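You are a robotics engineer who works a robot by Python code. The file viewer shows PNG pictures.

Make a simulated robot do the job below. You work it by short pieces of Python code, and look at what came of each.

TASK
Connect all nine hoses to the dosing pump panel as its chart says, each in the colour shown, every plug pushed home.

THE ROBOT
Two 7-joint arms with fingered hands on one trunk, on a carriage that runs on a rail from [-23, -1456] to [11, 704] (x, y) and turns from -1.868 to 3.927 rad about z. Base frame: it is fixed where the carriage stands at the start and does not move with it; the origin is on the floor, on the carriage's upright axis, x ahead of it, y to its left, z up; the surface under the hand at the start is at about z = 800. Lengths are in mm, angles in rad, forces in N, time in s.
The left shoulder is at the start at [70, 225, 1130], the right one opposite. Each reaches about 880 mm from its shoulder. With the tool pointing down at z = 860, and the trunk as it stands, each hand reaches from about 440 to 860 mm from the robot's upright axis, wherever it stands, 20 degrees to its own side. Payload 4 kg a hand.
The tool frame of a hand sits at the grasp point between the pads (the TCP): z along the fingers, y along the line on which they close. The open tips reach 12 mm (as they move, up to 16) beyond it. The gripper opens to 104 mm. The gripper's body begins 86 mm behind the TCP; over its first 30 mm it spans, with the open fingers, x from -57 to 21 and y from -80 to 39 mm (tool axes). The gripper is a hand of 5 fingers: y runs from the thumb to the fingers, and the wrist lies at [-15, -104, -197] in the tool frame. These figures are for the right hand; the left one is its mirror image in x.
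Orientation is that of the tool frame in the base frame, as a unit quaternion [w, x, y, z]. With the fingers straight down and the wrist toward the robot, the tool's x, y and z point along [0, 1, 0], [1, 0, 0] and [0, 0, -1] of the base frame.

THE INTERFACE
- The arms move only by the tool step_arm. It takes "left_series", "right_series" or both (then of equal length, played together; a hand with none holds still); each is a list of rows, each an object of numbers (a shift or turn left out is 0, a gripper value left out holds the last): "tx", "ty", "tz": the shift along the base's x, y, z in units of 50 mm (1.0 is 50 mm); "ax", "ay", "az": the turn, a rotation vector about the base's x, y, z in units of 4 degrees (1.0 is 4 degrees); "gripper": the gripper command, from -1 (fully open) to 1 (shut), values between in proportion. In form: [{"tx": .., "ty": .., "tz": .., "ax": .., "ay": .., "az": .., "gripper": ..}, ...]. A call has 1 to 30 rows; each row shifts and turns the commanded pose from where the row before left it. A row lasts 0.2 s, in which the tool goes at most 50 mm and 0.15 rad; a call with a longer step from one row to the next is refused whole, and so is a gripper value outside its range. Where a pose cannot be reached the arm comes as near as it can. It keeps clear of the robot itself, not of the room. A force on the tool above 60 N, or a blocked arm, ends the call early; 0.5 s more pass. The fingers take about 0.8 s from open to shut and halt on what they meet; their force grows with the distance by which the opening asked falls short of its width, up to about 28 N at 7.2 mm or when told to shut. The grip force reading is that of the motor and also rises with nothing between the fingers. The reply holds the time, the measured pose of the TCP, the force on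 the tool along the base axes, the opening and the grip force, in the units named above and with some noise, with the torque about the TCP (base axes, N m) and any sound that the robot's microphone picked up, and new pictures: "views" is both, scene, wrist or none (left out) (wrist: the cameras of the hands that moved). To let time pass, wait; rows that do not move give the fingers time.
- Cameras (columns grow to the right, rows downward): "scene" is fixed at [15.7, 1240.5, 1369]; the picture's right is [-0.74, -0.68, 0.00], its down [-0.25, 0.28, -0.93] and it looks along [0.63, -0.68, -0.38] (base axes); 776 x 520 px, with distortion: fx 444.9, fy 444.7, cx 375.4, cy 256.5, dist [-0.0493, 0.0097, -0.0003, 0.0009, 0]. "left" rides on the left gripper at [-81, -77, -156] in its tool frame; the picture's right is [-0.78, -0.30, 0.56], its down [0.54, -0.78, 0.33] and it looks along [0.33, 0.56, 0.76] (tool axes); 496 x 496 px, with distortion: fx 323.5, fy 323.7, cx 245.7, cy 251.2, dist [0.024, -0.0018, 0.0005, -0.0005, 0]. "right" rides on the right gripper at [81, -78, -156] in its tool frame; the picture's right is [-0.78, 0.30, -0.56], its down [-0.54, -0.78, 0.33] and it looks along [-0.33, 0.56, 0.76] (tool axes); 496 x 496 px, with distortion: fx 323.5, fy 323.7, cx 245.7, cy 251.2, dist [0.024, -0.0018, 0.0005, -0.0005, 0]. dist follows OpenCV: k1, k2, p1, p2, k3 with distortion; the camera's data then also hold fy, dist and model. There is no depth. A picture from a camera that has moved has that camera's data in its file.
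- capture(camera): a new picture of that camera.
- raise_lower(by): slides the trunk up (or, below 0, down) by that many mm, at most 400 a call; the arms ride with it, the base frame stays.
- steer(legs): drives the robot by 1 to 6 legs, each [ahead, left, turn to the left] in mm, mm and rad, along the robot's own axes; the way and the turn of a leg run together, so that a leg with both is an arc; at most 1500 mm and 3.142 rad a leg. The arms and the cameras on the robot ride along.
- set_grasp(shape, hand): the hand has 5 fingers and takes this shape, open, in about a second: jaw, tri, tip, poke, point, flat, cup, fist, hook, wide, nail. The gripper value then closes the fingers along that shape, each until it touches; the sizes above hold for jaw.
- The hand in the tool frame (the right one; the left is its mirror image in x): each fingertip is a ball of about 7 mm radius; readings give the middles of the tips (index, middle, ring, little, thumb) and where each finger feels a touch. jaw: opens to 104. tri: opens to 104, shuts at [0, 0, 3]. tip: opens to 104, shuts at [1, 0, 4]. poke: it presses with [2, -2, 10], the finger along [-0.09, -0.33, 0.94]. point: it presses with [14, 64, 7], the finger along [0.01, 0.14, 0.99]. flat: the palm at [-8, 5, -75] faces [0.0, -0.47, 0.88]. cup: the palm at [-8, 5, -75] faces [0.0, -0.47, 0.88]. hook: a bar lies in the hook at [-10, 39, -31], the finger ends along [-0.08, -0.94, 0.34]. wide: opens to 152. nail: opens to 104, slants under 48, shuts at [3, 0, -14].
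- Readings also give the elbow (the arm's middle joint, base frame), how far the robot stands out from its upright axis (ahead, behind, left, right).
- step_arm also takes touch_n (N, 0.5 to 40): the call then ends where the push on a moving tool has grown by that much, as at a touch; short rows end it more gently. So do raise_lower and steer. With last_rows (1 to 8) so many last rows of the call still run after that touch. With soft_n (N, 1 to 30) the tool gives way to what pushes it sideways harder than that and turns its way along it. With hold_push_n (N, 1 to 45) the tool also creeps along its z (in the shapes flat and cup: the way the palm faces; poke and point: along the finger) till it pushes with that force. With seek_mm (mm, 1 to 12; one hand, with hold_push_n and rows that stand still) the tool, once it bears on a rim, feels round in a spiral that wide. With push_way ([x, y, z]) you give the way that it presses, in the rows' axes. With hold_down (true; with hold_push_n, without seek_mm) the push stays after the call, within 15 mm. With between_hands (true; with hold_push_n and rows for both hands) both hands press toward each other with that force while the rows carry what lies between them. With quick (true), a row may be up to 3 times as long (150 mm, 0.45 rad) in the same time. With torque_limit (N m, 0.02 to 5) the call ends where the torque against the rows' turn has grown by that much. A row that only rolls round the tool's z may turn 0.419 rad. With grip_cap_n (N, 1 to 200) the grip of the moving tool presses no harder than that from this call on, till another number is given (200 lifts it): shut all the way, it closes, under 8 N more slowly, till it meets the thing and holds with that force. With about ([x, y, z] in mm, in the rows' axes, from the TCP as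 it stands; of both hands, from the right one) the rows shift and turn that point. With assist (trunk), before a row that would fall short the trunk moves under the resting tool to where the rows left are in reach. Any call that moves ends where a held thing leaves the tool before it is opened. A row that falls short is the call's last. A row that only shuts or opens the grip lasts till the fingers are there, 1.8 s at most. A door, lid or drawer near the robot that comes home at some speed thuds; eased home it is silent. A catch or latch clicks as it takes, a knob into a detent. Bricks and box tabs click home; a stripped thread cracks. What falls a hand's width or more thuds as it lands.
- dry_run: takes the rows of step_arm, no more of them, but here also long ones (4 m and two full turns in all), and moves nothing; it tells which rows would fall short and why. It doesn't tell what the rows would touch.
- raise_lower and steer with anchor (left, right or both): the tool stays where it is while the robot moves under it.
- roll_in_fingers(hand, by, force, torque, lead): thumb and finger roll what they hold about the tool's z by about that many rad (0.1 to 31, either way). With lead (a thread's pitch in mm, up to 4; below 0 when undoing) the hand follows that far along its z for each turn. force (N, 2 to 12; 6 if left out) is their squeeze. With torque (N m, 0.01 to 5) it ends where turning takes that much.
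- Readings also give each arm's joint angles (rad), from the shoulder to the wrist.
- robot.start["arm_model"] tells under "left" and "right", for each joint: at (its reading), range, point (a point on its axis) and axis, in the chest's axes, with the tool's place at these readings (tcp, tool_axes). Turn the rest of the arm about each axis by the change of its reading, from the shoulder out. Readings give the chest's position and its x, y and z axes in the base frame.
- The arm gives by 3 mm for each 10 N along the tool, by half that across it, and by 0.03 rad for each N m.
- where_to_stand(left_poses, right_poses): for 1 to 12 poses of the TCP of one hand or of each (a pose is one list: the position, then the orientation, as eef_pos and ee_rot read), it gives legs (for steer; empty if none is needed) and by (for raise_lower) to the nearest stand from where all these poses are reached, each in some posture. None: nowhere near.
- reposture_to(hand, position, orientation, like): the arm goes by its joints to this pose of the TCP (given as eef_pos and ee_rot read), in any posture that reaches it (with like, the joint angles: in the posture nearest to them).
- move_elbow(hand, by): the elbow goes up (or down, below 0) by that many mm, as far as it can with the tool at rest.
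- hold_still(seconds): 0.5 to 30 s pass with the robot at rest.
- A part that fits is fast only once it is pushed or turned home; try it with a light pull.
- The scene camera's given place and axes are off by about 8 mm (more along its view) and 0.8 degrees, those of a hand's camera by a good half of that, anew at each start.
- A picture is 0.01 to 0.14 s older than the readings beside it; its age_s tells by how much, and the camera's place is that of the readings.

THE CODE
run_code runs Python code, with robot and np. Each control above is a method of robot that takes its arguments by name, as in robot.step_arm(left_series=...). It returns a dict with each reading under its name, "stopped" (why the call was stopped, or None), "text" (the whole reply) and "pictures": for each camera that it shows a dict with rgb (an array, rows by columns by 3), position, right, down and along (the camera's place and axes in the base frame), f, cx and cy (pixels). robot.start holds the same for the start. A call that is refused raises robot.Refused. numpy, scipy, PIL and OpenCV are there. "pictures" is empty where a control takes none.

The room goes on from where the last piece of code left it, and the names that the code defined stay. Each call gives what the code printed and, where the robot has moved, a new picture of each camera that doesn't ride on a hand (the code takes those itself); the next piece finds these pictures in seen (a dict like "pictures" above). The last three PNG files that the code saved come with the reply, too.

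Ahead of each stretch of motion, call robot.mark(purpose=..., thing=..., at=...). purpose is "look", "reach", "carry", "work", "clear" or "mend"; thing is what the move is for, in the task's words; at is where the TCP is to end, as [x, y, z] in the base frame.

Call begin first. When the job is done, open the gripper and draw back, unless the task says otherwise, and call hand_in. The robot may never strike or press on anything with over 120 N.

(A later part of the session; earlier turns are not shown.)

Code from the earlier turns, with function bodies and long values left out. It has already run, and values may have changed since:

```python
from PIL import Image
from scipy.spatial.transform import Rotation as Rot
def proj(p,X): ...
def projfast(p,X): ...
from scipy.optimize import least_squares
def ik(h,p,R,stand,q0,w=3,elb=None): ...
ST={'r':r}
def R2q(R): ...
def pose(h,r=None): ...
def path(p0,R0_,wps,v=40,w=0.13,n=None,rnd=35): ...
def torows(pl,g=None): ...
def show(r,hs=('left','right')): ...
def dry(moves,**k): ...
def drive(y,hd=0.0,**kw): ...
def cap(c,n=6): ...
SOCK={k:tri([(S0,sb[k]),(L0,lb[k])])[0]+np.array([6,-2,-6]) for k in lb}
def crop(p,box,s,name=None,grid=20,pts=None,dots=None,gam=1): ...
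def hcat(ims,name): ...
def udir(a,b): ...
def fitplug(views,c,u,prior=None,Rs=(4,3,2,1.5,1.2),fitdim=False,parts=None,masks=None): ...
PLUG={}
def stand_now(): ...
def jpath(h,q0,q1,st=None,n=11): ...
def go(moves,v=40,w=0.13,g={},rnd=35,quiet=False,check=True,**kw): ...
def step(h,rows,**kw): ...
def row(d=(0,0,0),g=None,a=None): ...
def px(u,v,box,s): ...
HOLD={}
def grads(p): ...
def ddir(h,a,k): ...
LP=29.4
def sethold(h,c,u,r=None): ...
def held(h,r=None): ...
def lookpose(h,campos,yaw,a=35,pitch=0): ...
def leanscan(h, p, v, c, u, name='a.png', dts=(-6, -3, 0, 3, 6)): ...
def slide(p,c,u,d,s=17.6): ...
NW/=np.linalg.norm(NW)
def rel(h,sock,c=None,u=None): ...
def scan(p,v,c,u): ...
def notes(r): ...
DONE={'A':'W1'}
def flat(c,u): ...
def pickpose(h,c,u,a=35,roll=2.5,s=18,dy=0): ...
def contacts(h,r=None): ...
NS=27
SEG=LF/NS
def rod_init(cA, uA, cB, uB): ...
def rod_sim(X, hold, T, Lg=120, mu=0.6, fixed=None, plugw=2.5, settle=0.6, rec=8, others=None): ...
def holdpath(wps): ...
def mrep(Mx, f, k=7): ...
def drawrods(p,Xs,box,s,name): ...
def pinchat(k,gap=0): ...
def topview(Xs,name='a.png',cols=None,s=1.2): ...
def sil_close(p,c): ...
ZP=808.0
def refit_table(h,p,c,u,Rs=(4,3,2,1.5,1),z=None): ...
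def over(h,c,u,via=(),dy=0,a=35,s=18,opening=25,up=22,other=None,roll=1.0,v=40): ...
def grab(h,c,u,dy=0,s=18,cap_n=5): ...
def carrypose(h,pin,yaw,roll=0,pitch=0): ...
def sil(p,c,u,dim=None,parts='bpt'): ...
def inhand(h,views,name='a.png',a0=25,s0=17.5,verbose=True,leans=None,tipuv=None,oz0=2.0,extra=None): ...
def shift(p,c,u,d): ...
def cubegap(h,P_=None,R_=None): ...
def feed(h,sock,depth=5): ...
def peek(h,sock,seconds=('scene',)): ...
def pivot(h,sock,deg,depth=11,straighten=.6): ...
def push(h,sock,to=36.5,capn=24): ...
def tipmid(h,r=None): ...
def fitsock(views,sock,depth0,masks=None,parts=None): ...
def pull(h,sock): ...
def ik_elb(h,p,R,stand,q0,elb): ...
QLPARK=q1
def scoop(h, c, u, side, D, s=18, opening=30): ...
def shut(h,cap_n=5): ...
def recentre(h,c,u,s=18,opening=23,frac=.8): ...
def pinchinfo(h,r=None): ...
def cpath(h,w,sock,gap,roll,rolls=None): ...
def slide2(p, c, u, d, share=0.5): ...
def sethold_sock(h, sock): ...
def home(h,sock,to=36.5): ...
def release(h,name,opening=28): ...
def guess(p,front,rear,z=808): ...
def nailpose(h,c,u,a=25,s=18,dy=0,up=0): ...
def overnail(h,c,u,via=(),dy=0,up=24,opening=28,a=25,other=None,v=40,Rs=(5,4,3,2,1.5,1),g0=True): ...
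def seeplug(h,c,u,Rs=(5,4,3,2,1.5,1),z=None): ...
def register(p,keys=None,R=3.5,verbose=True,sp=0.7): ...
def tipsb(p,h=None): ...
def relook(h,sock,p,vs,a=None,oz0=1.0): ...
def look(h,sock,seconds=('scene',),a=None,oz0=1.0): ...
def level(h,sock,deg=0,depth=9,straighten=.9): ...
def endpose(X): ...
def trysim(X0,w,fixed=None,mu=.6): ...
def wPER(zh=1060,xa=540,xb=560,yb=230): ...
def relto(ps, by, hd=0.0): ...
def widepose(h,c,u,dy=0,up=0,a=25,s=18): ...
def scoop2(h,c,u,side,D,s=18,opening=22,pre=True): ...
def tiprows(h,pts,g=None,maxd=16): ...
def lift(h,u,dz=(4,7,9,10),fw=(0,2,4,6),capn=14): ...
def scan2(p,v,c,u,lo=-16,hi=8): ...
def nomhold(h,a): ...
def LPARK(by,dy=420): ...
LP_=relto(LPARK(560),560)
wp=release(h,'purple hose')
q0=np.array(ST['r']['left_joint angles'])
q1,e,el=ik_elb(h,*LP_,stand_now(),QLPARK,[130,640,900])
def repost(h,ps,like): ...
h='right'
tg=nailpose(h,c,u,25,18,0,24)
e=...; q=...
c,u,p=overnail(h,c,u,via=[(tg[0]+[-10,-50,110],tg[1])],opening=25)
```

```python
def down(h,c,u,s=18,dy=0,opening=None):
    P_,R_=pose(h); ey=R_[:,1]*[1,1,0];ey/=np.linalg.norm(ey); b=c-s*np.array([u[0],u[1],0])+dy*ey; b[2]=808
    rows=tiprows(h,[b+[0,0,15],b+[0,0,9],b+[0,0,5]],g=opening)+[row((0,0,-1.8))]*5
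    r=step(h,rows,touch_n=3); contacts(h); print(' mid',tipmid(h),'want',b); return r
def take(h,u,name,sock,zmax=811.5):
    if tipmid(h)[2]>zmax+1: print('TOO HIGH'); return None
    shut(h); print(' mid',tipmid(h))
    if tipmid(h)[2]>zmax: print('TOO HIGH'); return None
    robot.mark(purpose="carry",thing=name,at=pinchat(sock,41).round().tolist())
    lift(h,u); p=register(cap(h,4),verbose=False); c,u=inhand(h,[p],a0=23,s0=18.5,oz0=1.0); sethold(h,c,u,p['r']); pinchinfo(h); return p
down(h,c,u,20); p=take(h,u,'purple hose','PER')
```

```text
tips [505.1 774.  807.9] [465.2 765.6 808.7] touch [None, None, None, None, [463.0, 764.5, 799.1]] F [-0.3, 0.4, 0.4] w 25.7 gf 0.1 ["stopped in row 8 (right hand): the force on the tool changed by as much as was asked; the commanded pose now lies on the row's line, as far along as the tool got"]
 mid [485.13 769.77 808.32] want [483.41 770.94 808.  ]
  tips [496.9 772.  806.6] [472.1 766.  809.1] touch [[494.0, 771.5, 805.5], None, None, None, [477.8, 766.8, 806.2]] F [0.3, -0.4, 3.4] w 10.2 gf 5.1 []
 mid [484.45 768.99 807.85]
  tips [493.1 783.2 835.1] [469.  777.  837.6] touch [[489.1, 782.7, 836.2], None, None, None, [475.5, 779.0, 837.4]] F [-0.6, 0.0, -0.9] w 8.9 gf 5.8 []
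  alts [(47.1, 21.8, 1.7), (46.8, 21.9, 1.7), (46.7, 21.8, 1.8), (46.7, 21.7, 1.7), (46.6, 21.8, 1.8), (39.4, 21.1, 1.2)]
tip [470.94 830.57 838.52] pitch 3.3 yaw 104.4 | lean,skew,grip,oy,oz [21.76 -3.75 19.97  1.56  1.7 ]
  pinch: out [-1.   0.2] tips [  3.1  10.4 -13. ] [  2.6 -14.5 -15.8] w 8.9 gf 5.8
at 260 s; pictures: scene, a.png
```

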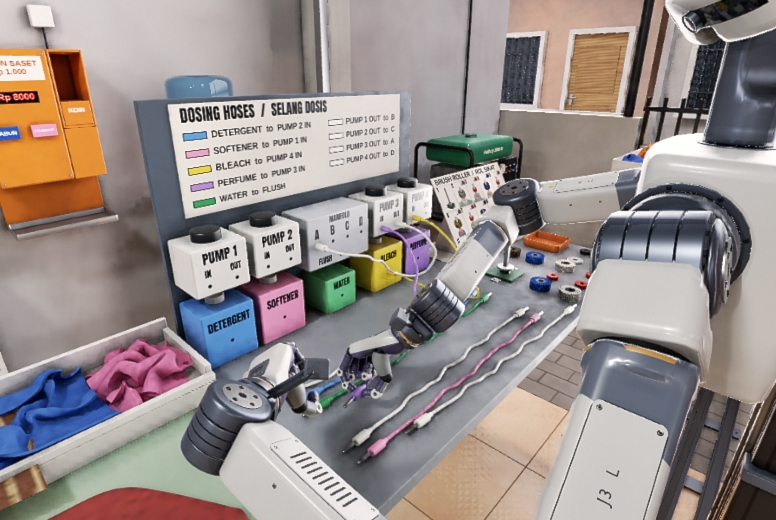

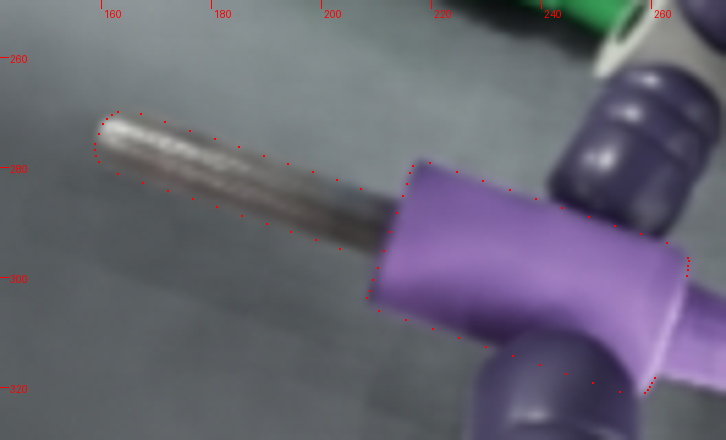

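```python
w=[([487,775,900],88,14),([530,690,1030],55,20),([535,480,1075],12,20),([520,280,1020],-18,15),([580,205,930],-12,8),([665,212,872],-3,2)]
wp=cpath(h,w,'PER',14,35,rolls=[0,3,10,22,32,35]); dry({h:wp},v=36)
def trace(h,wp,v=80):
    q=np.array(ST['r'][h+'_joint angles'])
    for P_,R_ in path(*pose(h),wp,v=v,w=.26)[1:]:
        q,e,m,pts=ik(h,P_,R_,stand_now(),q); print(P_.round(),q,'e %.1f m %.2f'%(e,m),'elb',pts[3].round(),'wr',pts[5].round())
trace(h,wp); print(cubegap(h,*wp[-1]))
```

```text
29 rows: every row is in reach
right fingertips at the last pose, as now bent (base frame): [[710.0, 221.0, 843.0], [683.0, 212.0, 884.0], [664.0, 215.0, 885.0], [653.0, 217.0, 887.0], [711.0, 241.0, 859.0]]
[484. 781. 846.] [ 1.25  0.03 -1.82  1.6  -2.7   1.01 -1.06] e 0.0 m 0.17 elb [ 398.  354. 1092.] wr [ 389.  664. 1012.]
[491. 769. 897.] [ 1.41  0.03 -1.88  1.73 -2.69  1.14 -0.68] e 0.0 m 0.17 elb [ 411.  352. 1143.] wr [ 372.  657. 1050.]
[510. 733. 955.] [ 1.63  0.04 -1.93  1.84 -2.53  1.28 -0.38] e 0.0 m 0.33 elb [ 416.  349. 1215.] wr [ 367.  645. 1103.]
[ 528.  692. 1009.] [ 1.82  0.06 -1.94  1.9  -2.33  1.38 -0.17] e 0.0 m 0.46 elb [ 408.  343. 1280.] wr [ 368.  635. 1154.]
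[ 533.  622. 1032.] [ 1.95  0.14 -1.99  2.   -2.17  1.45  0.04] e 0.0 m 0.51 elb [ 394.  316. 1321.] wr [ 366.  602. 1179.]
[ 535.  547. 1048.] [ 2.05  0.24 -2.04  2.08 -2.03  1.51  0.19] e 0.0 m 0.43 elb [ 378.  280. 1347.] wr [ 371.  564. 1199.]
[ 536.  472. 1057.] [ 2.09  0.38 -2.07  2.13 -1.93  1.56  0.28] e 0.0 m 0.38 elb [ 361.  232. 1354.] wr [ 383.  519. 1213.]
[ 531.  396. 1038.] [ 2.03  0.61 -2.07  2.19 -1.97  1.61  0.33] e 0.0 m 0.32 elb [ 341.  164. 1322.] wr [ 393.  457. 1203.]
[ 526.  320. 1017.] [ 1.92  0.86 -2.01  2.21 -2.03  1.65  0.3 ] e 0.0 m 0.30 elb [ 302.   99. 1276.] wr [ 404.  391. 1191.]
[543. 261. 978.] [ 1.66  1.07 -1.81  2.12 -2.14  1.56  0.09] e 0.0 m 0.39 elb [ 256.   54. 1214.] wr [ 431.  318. 1163.]
[581. 221. 924.] [ 1.37  1.15 -1.58  1.89 -2.14  1.33 -0.23] e 0.0 m 0.62 elb [ 233.   42. 1171.] wr [ 475.  246. 1119.]
[641. 218. 878.] [ 1.31  1.   -1.55  1.54 -2.01  1.18 -0.54] e 0.0 m 0.83 elb [ 272.   69. 1150.] wr [ 547.  219. 1081.]
[687. 228. 851.] [ 1.3   0.83 -1.57  1.24 -1.9   1.12 -0.75] e 0.0 m 0.88 elb [ 314.  107. 1137.] wr [ 603.  219. 1058.]
[712. 236. 839.] [ 1.3   0.72 -1.57  1.07 -1.86  1.11 -0.85] e 0.0 m 0.90 elb [ 335.  134. 1131.] wr [ 631.  225. 1048.]
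(np.float64(23.003332347736418), array([ 734.03,  196.97, 1045.65]))
at 260 s; pictures: scene
```

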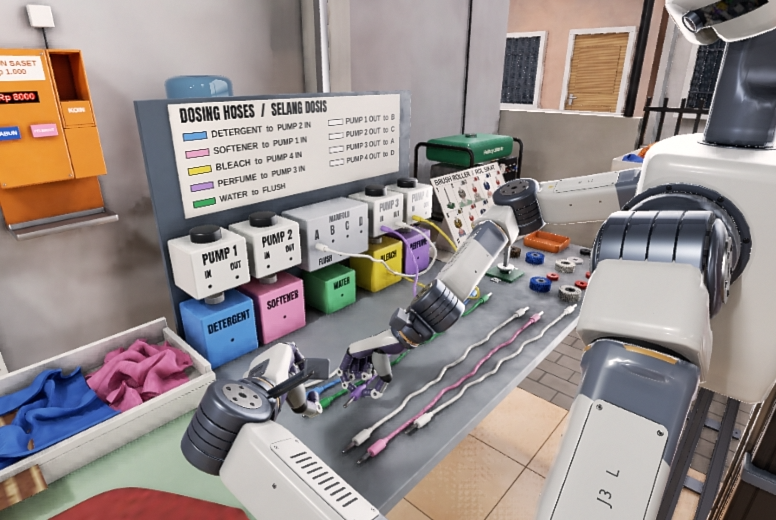

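```python
go({h:wp},v=36,g={h:0},grip_cap_n=14); pinchinfo(h)
def look2(h,sock,seconds=('scene',),a=None,s0=18.5,oz0=1.0):
    p=register(cap(h,4)); vs=[register(cap(s,12),verbose=False) for s in seconds]; print([(v['cam'],len(v['ob']),v.get('dv')) for v in vs])
    t,ut=HOLD[h]; a=np.degrees(np.arctan2(ut[2],abs(ut[0]))) if a is None else a
    c,u=inhand(h,[p],a0=a-5,s0=s0,leans=(a-14,a-9,a-4,a+1),name=None,oz0=oz0); print('rel',*rel(h,sock,c,u))
    ds=[scan2(p,v,c,u,-12,12) for v in vs]; m=proj(p,c+8*u)
    hcat([crop(p,(m[0]-75,m[1]-50,m[0]+75,m[1]+50),4.5,None,20,proj(p,SOCK[sock]),sil(p,c,u,None,p['parts'])[0])]+[leanscan(h,p,v,c,u,None).resize((450,450)) for v in vs],'a.png')
    return p,vs,c,u,ds
p,vs,c,u,ds=look2(h,'PER',('scene','left'),s0=19.5)
```

```text
right [713.8 238.7 840.1] F [-0.1  1.1 -0.4] w 9.6 gf 6.0 q [ 1.47  0.7  -1.92  1.08 -1.65  0.98 -0.81] elb [ 350.  139. 1168.]
  | right_touch: [[2.8, 5.6, -13.5], -, -, -, [3.0, -7.6, -14.6]]
  | right joints allow a turn about the tool's z of: [0.698, -2.793]
  err [2.29 2.79 0.68] 0.36
  pinch: out [0.4 1. ] tips [  3.   10.8 -13.8] [  2.6 -14.5 -15.8] w 9.6 gf 6.0
  reg right {'PER': [0.0, -0.0]} [ 0.52  0.65  0.14 -0.02 -0.01  0.08]
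[('scene', 12, None), ('left', 11, array([-1.36,  0.2 , -1.7 , -2.22,  0.88, -0.29]))]
  alts [(86.9, 21.6, 3.5), (86.9, 21.6, 3.5), (86.9, 21.6, 3.5), (86.9, 21.6, 3.5), (86.9, 21.6, 3.5), (86.9, 21.6, 3.5)]
tip [761.46 231.62 849.07] pitch -0.4 yaw -1.3 | lean,skew,grip,oy,oz [21.61 -2.9  20.69  2.15  3.47]
rel [-12.89   4.71  -1.2 ] [-0.44 -0.42]
scan scene 2.6 [11 11 11 11 11 11 12 11 11  9  9  9 13 17 19 20 17 13  9  7  6  4  5  5  6]
scan left 3.9 [ 2  2  3  4  7  9 11 13 13 13 12 10  7 17 26 33 35 32 27 18 10  8  9 11 11]
at 268 s; pictures: scene, a.png
```

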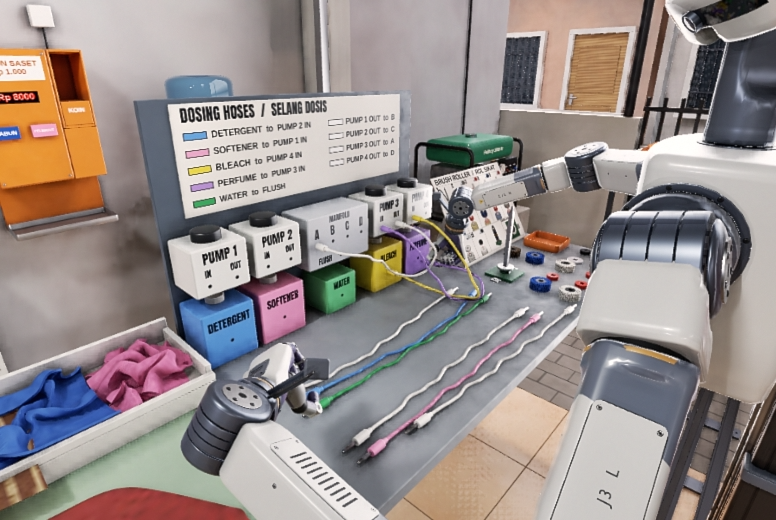

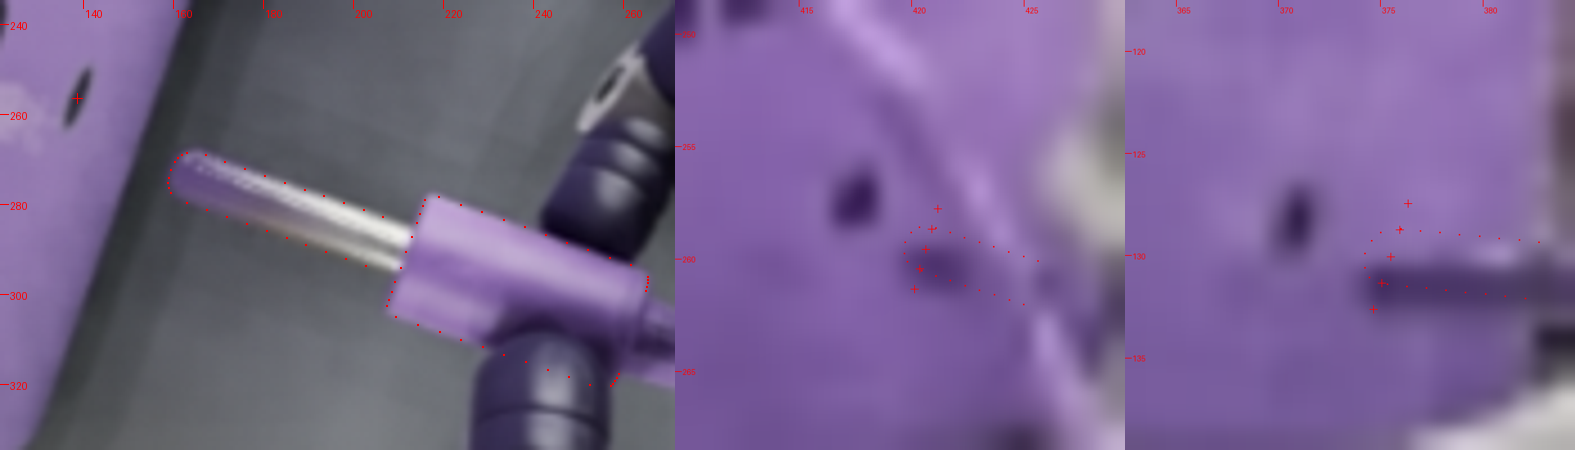

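```python
c1,u1=slide2(p,c,u,3.2,.3); print(rel(h,'PER',c1,u1)); sethold(h,c1,u1,p['r']); print(np.degrees(np.arcsin(HOLD[h][1][2])))
robot.mark(purpose="work",thing="purple hose",at=pinchat('PER',0).round().tolist())
feed(h,'PER',4.5); p=peek(h,'PER',('scene','left'))
```

```text
(array([-12.39,   5.25,  -4.31]), array([ 0.02, -3.06]))
24.01756548376859
at the hole [-5.99 -0.84 -2.22] [ 0.01 -3.09]
fed [4.86 1.29 0.48] [-0.01 -2.95] [1.1, -0.3, 1.4] [] cube 3.4
at 271 s; pictures: scene, a.png
```

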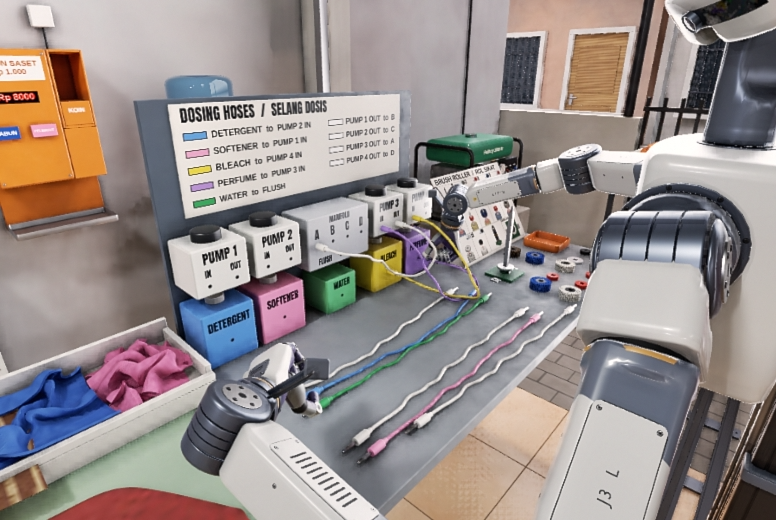

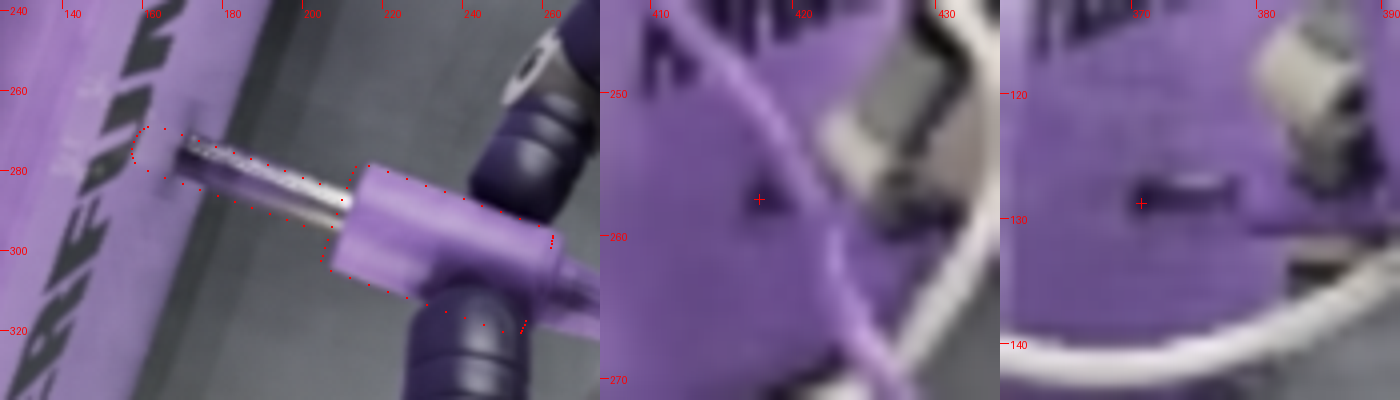

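```python
def level2(h,sock,deg=0,skew=0,depth=9,straighten=.9,run=True,s=18):
    P_,R_=pose(h); c,u=held(h); pin=c-s*u; sg=1 if h=='right' else -1
    upv=np.cross(R_[:,1],NW); upv*=np.sign(upv[2]); upv/=np.linalg.norm(upv)
    def Rt(t): return Rot.from_rotvec(upv*sg*np.radians(skew)*t).as_matrix()@R_@Rot.from_rotvec([0,sg*np.radians(deg)*t,0]).as_matrix()
    axis_pt=SOCK[sock]+(depth-LP-s)*NW; lat=axis_pt-pin; adv=(lat@NW)*NW; lat=(lat-adv)*straighten
    pt=R_.T@(pin-P_); n=max(int(np.ceil(np.hypot(deg,skew)/3)),int(np.ceil(np.linalg.norm(lat)/2.5)),2)
    pl=[(pin+lat*min(1,t*1.3)+adv*t-Rt(t)@pt,Rt(t)) for t in np.linspace(0,1,n+1)]; Rn=Rt(1)
    print('cube along',[round(cubegap(h,*x)[0],1) for x in pl],'at 35:',round(cubegap(h,pl[-1][0]+(35-depth)*NW,Rn)[0],1),'lat',lat)
    if not run: return
    r=step(h,torows(pl)); un=SOCK[sock]+depth*NW-(pin+lat+adv); un/=np.linalg.norm(un)
    HOLD[h]=(pt+(LP+s)*(Rn.T@un),Rn.T@un); print('level',*rel(h,sock),r[h+'_ft_force'],'cube',cubegap(h)[0].round(1),notes(r)); pinchinfo(h); return r
for d,k in ((8,0),(8,3),(8,-3),(9,3)): level2(h,'PER',d,k,run=False,s=20)
```

```text
cube along [np.float64(3.4), np.float64(11.1), np.float64(18.6), np.float64(25.4)] at 35: -0.6 lat [-0.02 -1.17 -2.72]
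cube along [np.float64(3.4), np.float64(12.7), np.float64(21.2), np.float64(29.3)] at 35: 3.3 lat [-0.02 -1.17 -2.72]
cube along [np.float64(3.4), np.float64(9.6), np.float64(15.9), np.float64(21.6)] at 35: -4.4 lat [-0.02 -1.17 -2.72]
cube along [np.float64(3.4), np.float64(11.2), np.float64(18.6), np.float64(25.5), np.float64(32.4)] at 35: 6.4 lat [-0.02 -1.17 -2.72]
at 271 s; pictures: none, as the robot has not moved
```

```python
level2(h,'PER',9,3,s=20); contacts(h); p=peek(h,'PER',('scene','left'))
```

```text
cube along [np.float64(3.4), np.float64(11.2), np.float64(18.6), np.float64(25.5), np.float64(32.4)] at 35: 6.4 lat [-0.02 -1.17 -2.72]
level [ 8.15 -2.08 -1.11] [-0.5  -0.46] [-1.5, -0.1, 0.2] cube 33.2 []
  pinch: out [0.7 1.6] tips [  2.5  11.  -14.1] [  2.6 -14.5 -15.8] w 9.8 gf 5.8
  tips [730.3 214.8 846.1] [730.2 234.8 861.9] touch [[732.1, 220.0, 848.8], None, None, None, [730.9, 231.0, 857.3]] F [-1.5, -0.1, 0.2] w 9.8 gf 5.8 []
at 272 s; pictures: scene, a.png
```

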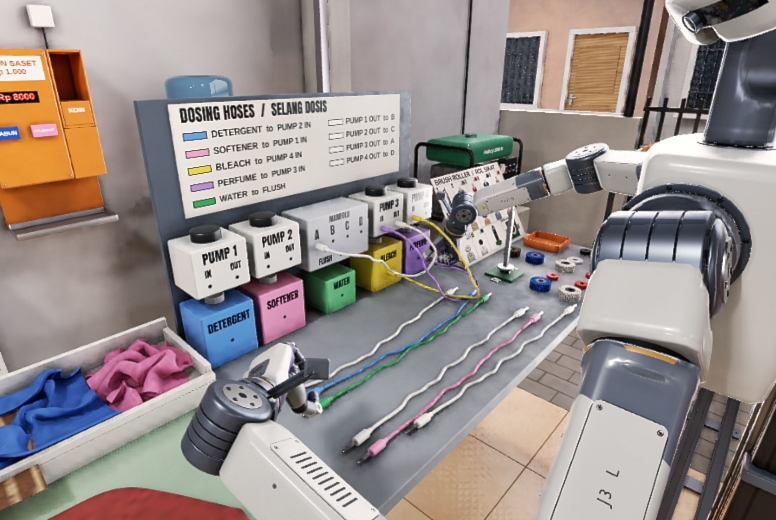

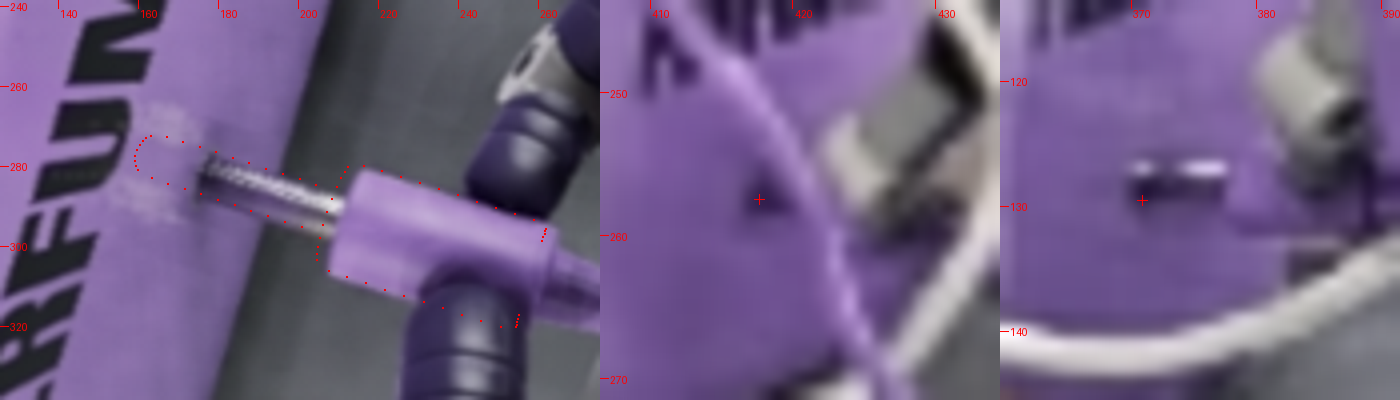

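```python
ok=home(h,'PER'); print(ok,cubegap(h)); p=peek(h,'PER',('scene','left'))
```

```text
pinch: out [2.5 4. ] tips [  3.   11.3 -13.4] [  1.1 -13.  -16. ] w 8.0 gf 23.7
half [20.88 -0.52 -0.81] [-7.7, -0.3, -2.3] []
  pinch: out [3.  2.3] tips [  3.   11.3 -13.4] [ -0.4 -13.2 -15.6] w 7.7 gf 23.6
push [34.13  0.56 -1.15] [-11.79, -0.05, -1.65] ['heard: snap']
pull [30.95  0.91 -0.6 ] [6.73, -1.1, -3.39] []
True (np.float64(10.042759418943774), array([ 747.02,  196.21, 1048.95]))
at 276 s; pictures: scene, a.png
```

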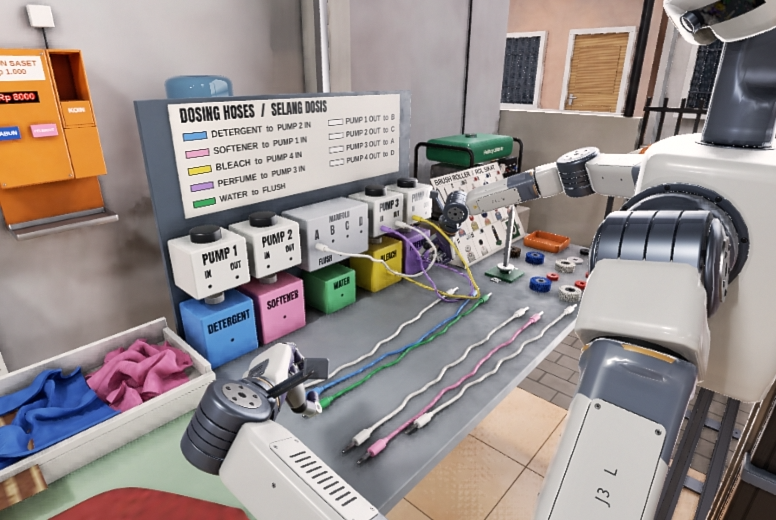

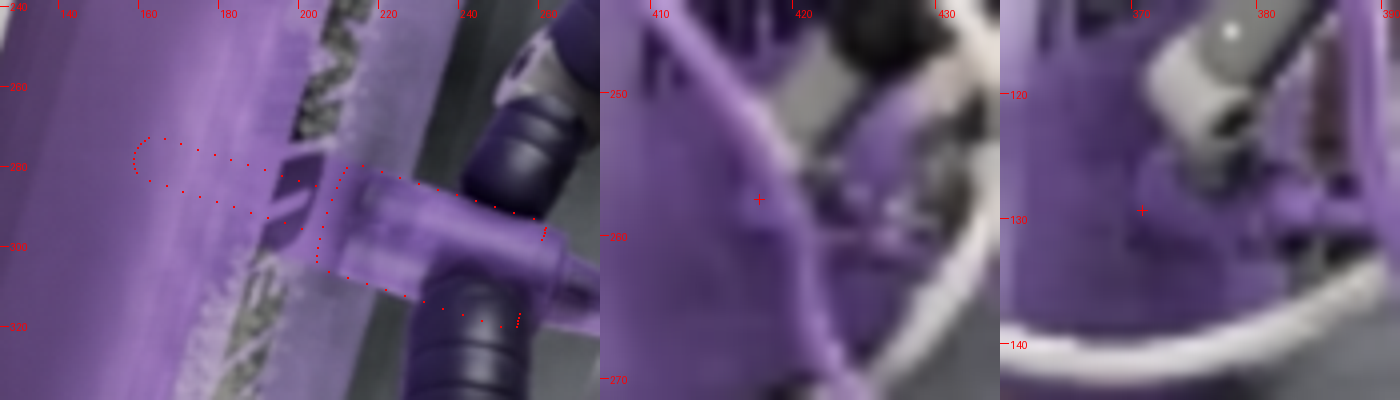

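```python
DONE['PER']='PUR'
P_,R_=pose(h); up=-R_[:,2]
RW=lookpose('right',[400,430,1280],5,35,0); print(RW[0])
tail=[(P_+150*up+[-90,0,30],None),RW]
dry({h:[(P_+25*up-4*NW,None),(P_+60*up-55*NW,None)]+tail},rnd=20); print(P_+150*up+[-90,0,30])
wp=release(h,'purple hose'); go({h:wp+tail},rnd=20)
robot.mark(purpose="reach",thing="green hose",at=[534,827,820])
drive(670,0.0)
S0=register(cap('scene',12),verbose=False); pl_=register(cap('left',4)); pr_=register(cap('right',4))
hcat([Image.fromarray(np.clip(p['rgb'],0,255).astype('uint8')).resize((744,744),Image.LANCZOS) for p in (pl_,pr_)],'b.png')
```

```text
[ 475.69  459.84 1105.75]
21 rows: every row is in reach
right fingertips at the last pose, as now bent (base frame): [[483.0, 455.0, 1120.0], [473.0, 418.0, 1151.0], [473.0, 399.0, 1146.0], [473.0, 388.0, 1144.0], [459.0, 452.0, 1121.0]]
[591.17 161.43 977.92]
right [ 474.7  458.5 1106. ] F [-0.2 -0.4 -0.3] w 28.5 gf 0.1 q [ 2.    1.14 -1.83  2.29 -1.78  0.77 -1.7 ] elb [ 230.   40. 1261.]
  | right joints allow a turn about the tool's z of: [5.585, -0.698]
  err [-0.99 -1.34  0.25] 0.45
[[4.751333954973699, 106.97758064618334, -0.005]] [10.9, 672.9, 0.001]
  reg left {'FL': [-0.0, 0.1], 'DET': [0.1, 0.0], 'SOF': [0.0, -0.0], 'WAT': [-0.0, 0.0], 'P1I': [0.1, -0.1], 'P1O': [0.1, -0.0], 'P2I': [-0.1, -0.0], 'P2O': [-0.0, 0.0]} [-0.45  1.04 -0.2  -0.51 -0.12 -0.27]
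  reg right {'B': [-0.0, 0.1], 'C': [-0.0, 0.1], 'D': [0.0, 0.1], 'FL': [0.2, -0.7], 'DET': [0.0, 0.0], 'SOF': [0.0, -0.0], 'P1I': [0.0, 0.0], 'P1O': [0.0, 0.1], 'P2I': [-0.2, -0.0], 'P2O': [-0.1, -0.1]} [0.44 0.8  0.08 1.13 0.26 0.34]
at 283 s; pictures: scene, b.png
```

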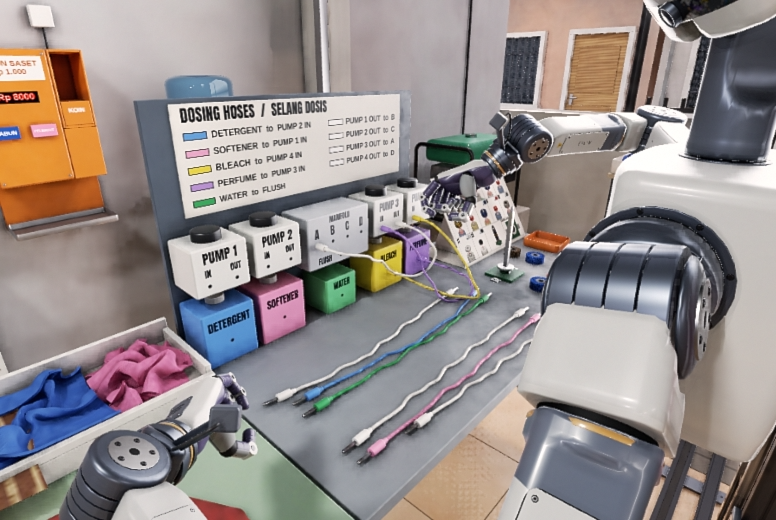

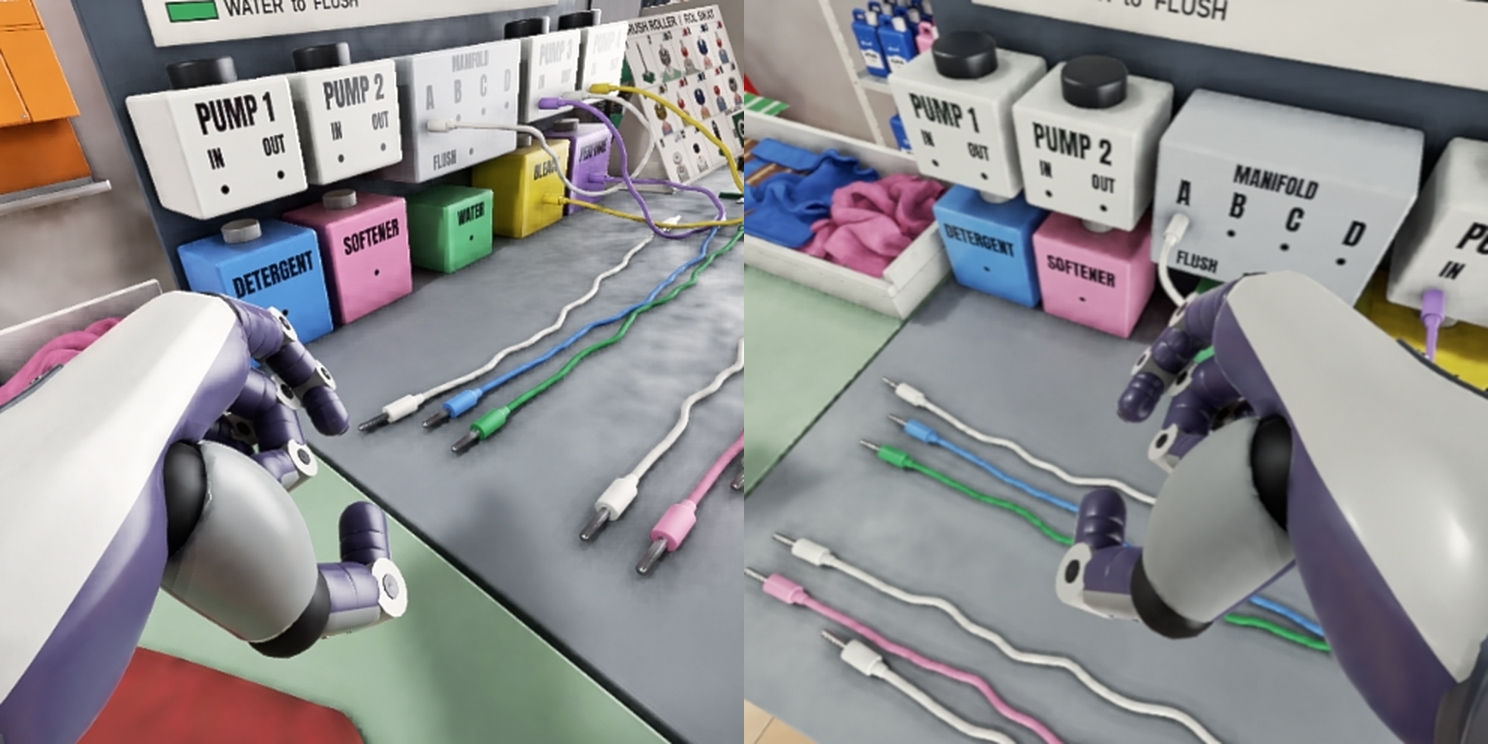

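```python
crop(S0,(310,200,490,320),8,'a.png',10); crop(pl_,(280,45,496,170),7,'b.png',10)
for k in ('GRNl','BLUl','W2l','W3l','PNKl','W4l'):
    c,u=PLUG[k]; c,u,i=fitplug([pl_,pr_,S0],c,u,prior=lambda c,u:[(c[2]-ZP)/.1,u[2]/.005]); print(k,c,u,i['rms'],i['n']); PLUG[k]=(c,u)
```

```text
GRNl [533.29 842.66 807.97] [0.04 1.   0.  ] [0.44, 0.51, 0.32] [44, 45, 48]
BLUl [568.67 836.78 808.01] [0.05 1.   0.  ] [0.33, 0.35, 0.36] [41, 45, 45]
W2l [605.78 875.55 808.01] [0.12 0.99 0.  ] [0.3, 0.29, 0.33] [44, 44, 45]
W3l [422.26 853.02 807.94] [-0.01  1.    0.  ] [0.24, 0.52, 0.34] [46, 48, 49]
PNKl [388.18 852.29 807.96] [0.01 1.   0.  ] [0.34, 0.51, 0.32] [44, 41, 46]
W4l [371.33 752.96 807.99] [0.03 1.   0.  ] [0.57, 0.48, 0.45] [8, 41, 43]
at 283 s; pictures: a.png, b.png
```

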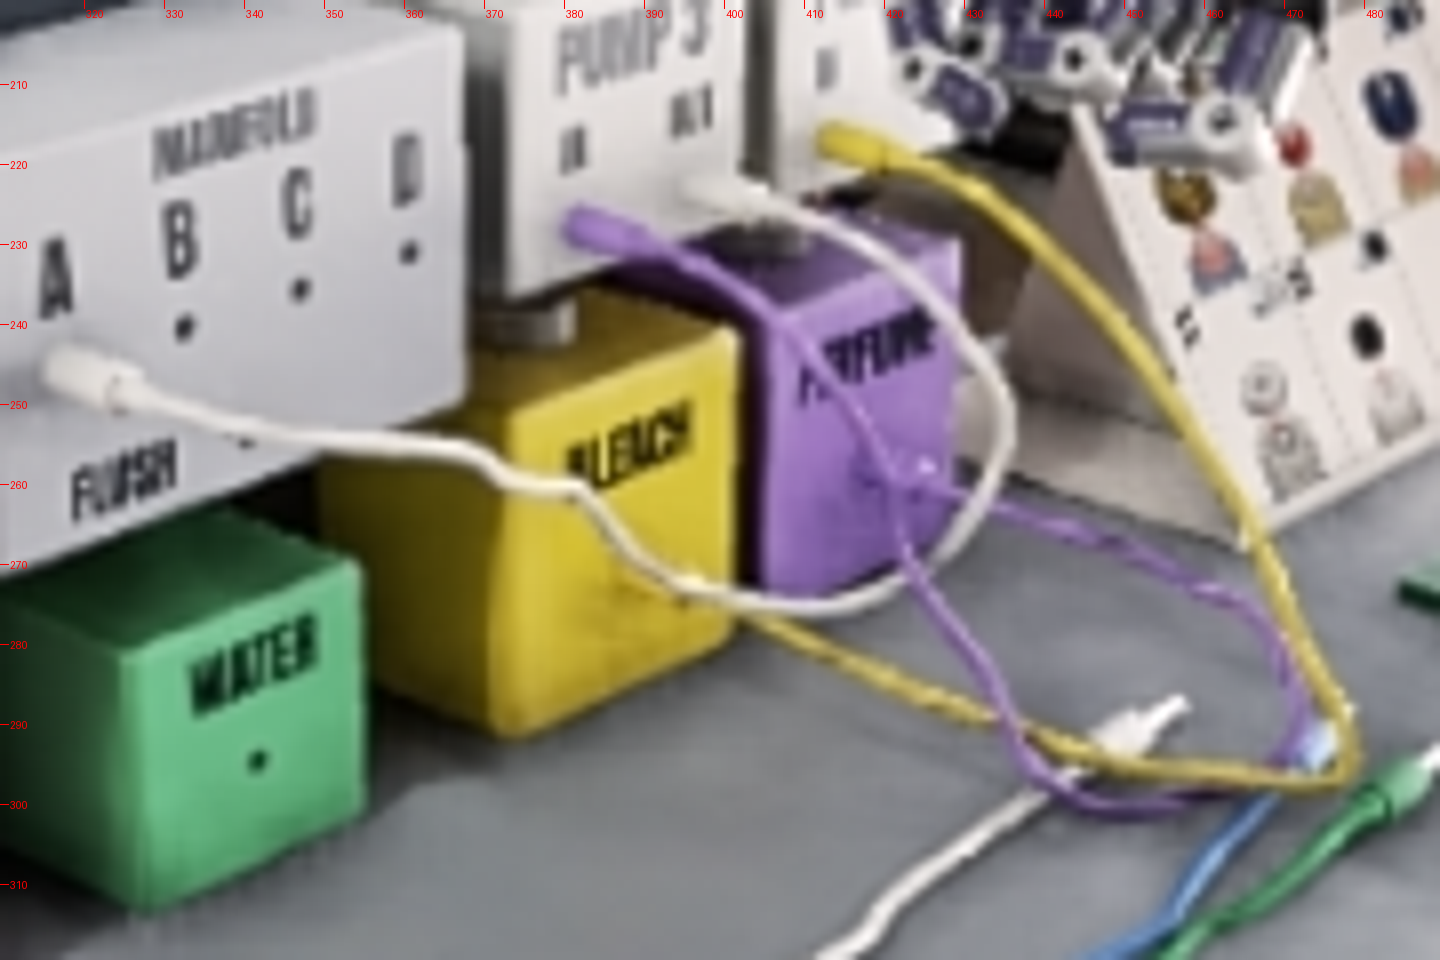

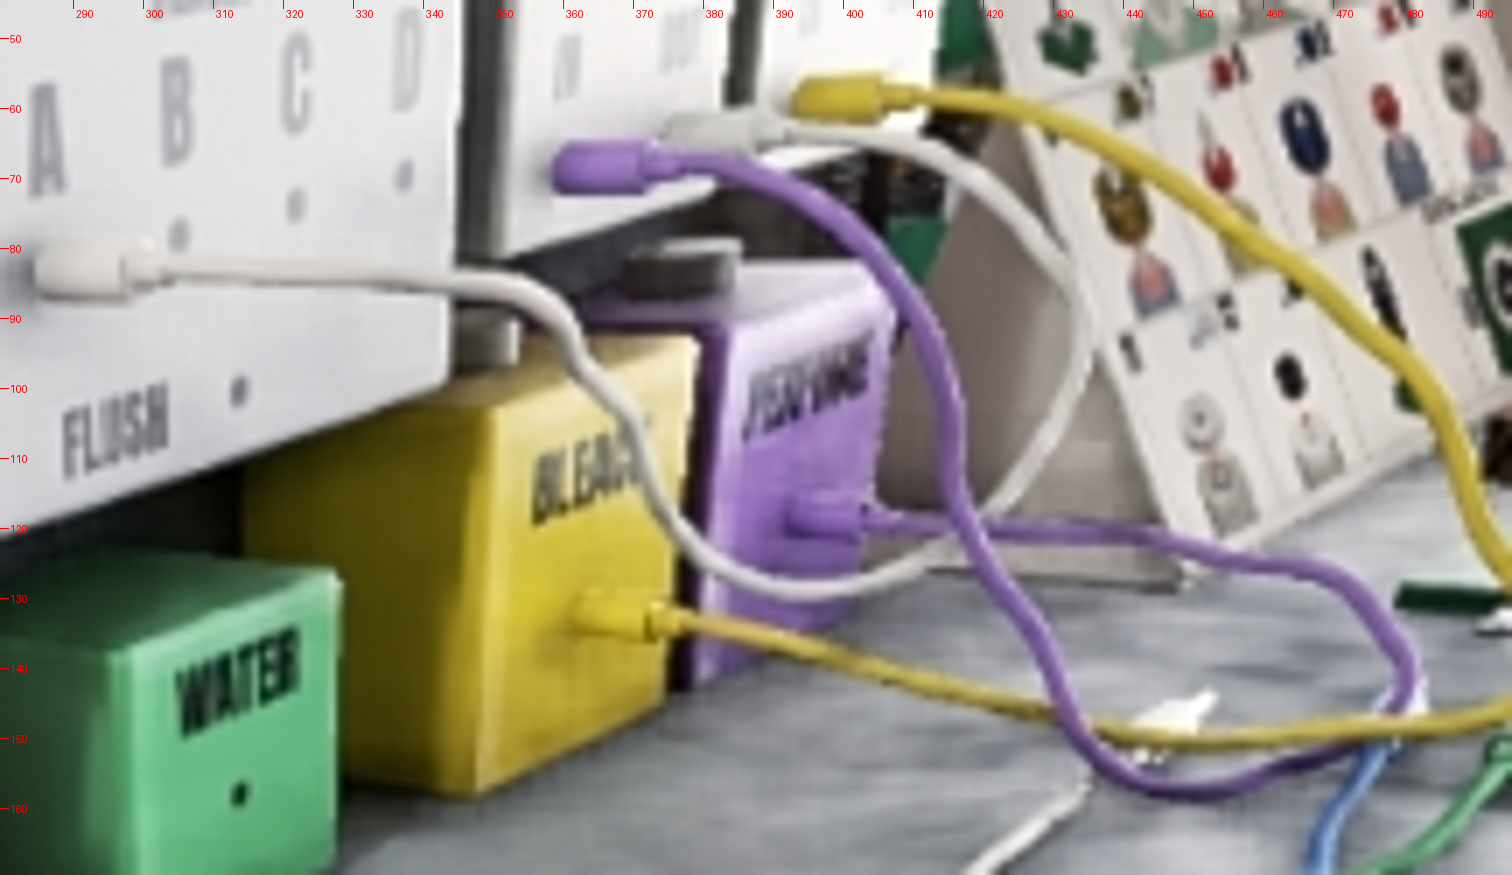

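```python
from scipy.interpolate import CubicSpline
def fithose(obs,A,B,X0,L=670,nk=11):
    # obs: list of (picture, polyline px); A,B socket points; X0 initial nodes
    s0=np.linspace(0,1,len(X0)); ks=np.linspace(0,1,nk); K0=np.array([np.interp(ks,s0,X0[:,j]) for j in range(3)]).T; ss=np.linspace(0,1,120)
    def cur(x): return CubicSpline(ks,np.r_[[A-38*NW],x.reshape(-1,3),[B-38*NW]],bc_type=((1,-L*NW),(1,L*NW)))(ss)
    def f(x):
        X=cur(x); r=[]
        for p,pl in obs:
            uv=projfast(p,X); a=uv[:-1];d=uv[1:]-a
            for q in np.array(pl,float):
                t=np.clip(((q-a)*d).sum(1)/((d*d).sum(1)+1e-9),0,1); r.append(np.linalg.norm(a+t[:,None]*d-q,axis=1).min()/.6)
        dl=np.linalg.norm(np.diff(X,axis=0),axis=1); return np.r_[r,(dl-L/119)[::3]*1.5,(np.diff(X,2,axis=0)[::4]).ravel()*2]
    s=least_squares(f,K0[1:-1].ravel()); return cur(s.x),np.sqrt(2*s.cost/len(s.fun))
sp=[px(u_,v_,(310,200),8) for u_,v_ in [(200,420),(300,438),(400,442),(480,455),(520,482),(580,492),(620,545),(690,585),(800,608),(880,592),(950,545),(1000,450),(990,380),(930,295),(860,238),(800,210)]]
lp=[px(u_,v_,(280,45),7) for u_,v_ in [(200,268),(300,270),(420,277),(510,287),(560,320),(585,375),(628,420),(655,505),(720,570),(810,590),(900,570),(1000,505),(1070,400),(1080,310),(1020,220),(930,150),(840,128)]]
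t=np.linspace(0,1,40); X0_=np.c_[742-150*np.sin(np.pi*t)**.6,614+(332-614)*(1-np.cos(np.pi*t))/2,992-120*np.sin(np.pi*t)**2]
XW1,e=fithose([(S0,sp),(pl_,lp)],SOCK['A'],SOCK['P3O'],X0_); print(e); print(XW1[::6].round())
```

```text
0.9215171812772185
[[742. 614. 996.]
 [711. 601. 993.]
 [690. 570. 985.]
 [686. 535. 971.]
 [692. 501. 950.]
 [698. 471. 923.]
 [694. 445. 899.]
 [675. 422. 881.]
 [660. 406. 860.]
 [666. 400. 828.]
 [688. 392. 808.]
 [714. 375. 815.]
 [725. 352. 833.]
 [710. 331. 848.]
 [682. 317. 865.]
 [658. 315. 890.]
 [648. 319. 920.]
 [658. 322. 949.]
 [682. 326. 971.]
 [711. 331. 984.]]
at 283 s; pictures: none, as the robot has not moved
```

```python
print(NS,SEG); LH=NS*SEG
XW1,e=fithose([(S0,sp),(pl_,lp)],SOCK['A'],SOCK['P3O'],X0_,L=LH); print(e); print(XW1[::6].round())
```

```text
27 19.807407407407407
0.3569332254942412
[[742. 614. 996.]
 [716. 610. 994.]
 [695. 597. 991.]
 [684. 575. 987.]
 [681. 550. 978.]
 [686. 529. 965.]
 [692. 508. 952.]
 [698. 485. 941.]
 [703. 463. 928.]
 [708. 445. 910.]
 [707. 427. 891.]
 [695. 406. 877.]
 [678. 384. 872.]
 [660. 365. 878.]
 [647. 347. 893.]
 [644. 331. 913.]
 [651. 321. 937.]
 [668. 321. 959.]
 [692. 326. 976.]
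 [716. 331. 984.]]
at 283 s; pictures: none, as the robot has not moved
```

```python
c,u=PLUG['GRNl']; robot.mark(purpose="reach",thing="green hose",at=(c-20*u).round().tolist())
tg=nailpose(h,c,u,25,20,-3,24)
go({h:[(tg[0]+[-15,-50,100],tg[1]),tg]},g={h:24}); c,u,p=seeplug(h,c,u)
```

```text
right [532.9 826.7 817.9] F [-0.2 -0.1  0. ] w 24.2 gf 0.0 q [ 1.35  0.08 -1.96  1.57 -2.64  0.97 -0.95] elb [ 410.  438. 1118.]
  | right joints allow a turn about the tool's z of: [1.92, -0.349]
  err [ 2.6  -0.32  0.25] 0.08
plug [534.07 844.15 808.  ] [0.06 1.   0.  ] yaw 86.8 [0.7] [50] tips [552.44 822.63 830.93] [513.3  824.49 832.76]
at 286 s; pictures: scene, a.png
```

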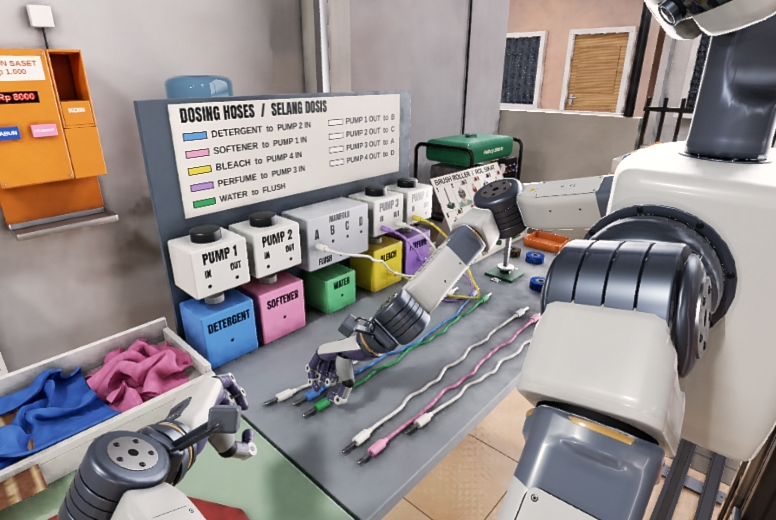

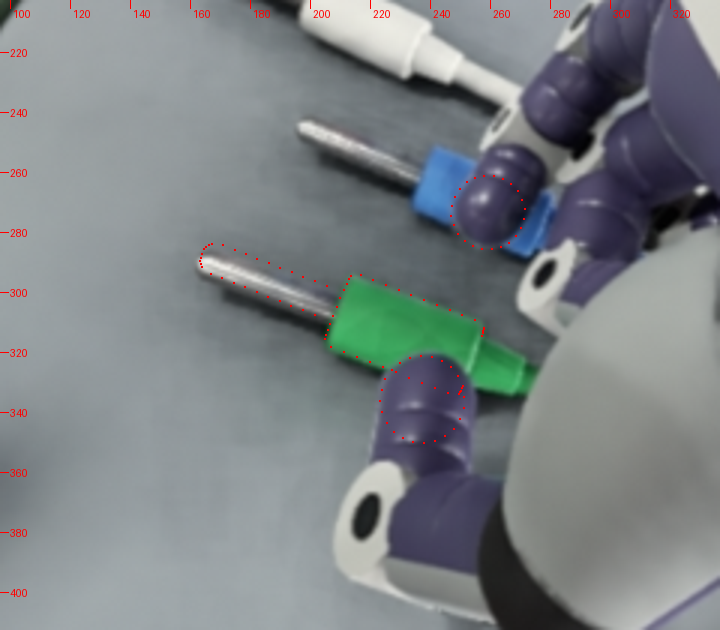

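```python
def hookdown(h,c,u,side,D,s=18,opening=24,zh=819.):
    # side +1: the index rolls the plug D mm to the thumb side; -1: the thumb rolls it to the finger side
    P_,R_=pose(h); ey=R_[:,1]*[1,1,0];ey/=np.linalg.norm(ey); b=c-s*np.array([u[0],u[1],0]); b[2]=0; o=opening/2+7.5-16.5
    def at(a,z): return b-side*a*ey+[0,0,z]
    r=step(h,tiprows(h,[at(o,824),at(o+1,zh+.5),at((o+D)/2,zh),at(D-2,zh-1.5)],g=opening,maxd=10)); contacts(h)
    r=step(h,tiprows(h,[at(D,814),at(D,811.5)])+[row((0,0,-1.8))]*4,touch_n=3); contacts(h); print(' mid',tipmid(h),'want',at(D,808)); return r
hookdown(h,c,u,+1,18,20)
p=register(cap(h,4),verbose=False); c2,u2,p=seeplug(h,tipmid(h)*[1,1,0]+[4,20,808],udir(np.radians(95),0),Rs=(7,5,4,3,2,1.5,1))
```

```text
tips [535.4 824.3 818.9] [496.2 826.2 820.8] touch [None, None, None, None, None] F [0.1, 0.1, 0.7] w 24.2 gf 0.1 []
  tips [532.6 823.3 807.6] [493.5 825.3 809.5] touch [None, [519.5, 807.4, 810.3], None, None, None] F [-0.7, -1.0, 2.0] w 24.6 gf 0.1 ["stopped in row 6 (right hand): the force on the tool changed by as much as was asked; the commanded pose now lies on the row's line, as far along as the tool got"]
 mid [513.07 824.3  808.57] want [514.96 824.85 808.  ]
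plug [519.12 844.06 808.01] [-0.03  1.    0.  ] yaw 91.8 [0.67] [63] tips [533.47 825.41 807.92] [494.33 827.28 809.76]
at 289 s; pictures: scene, a.png
```

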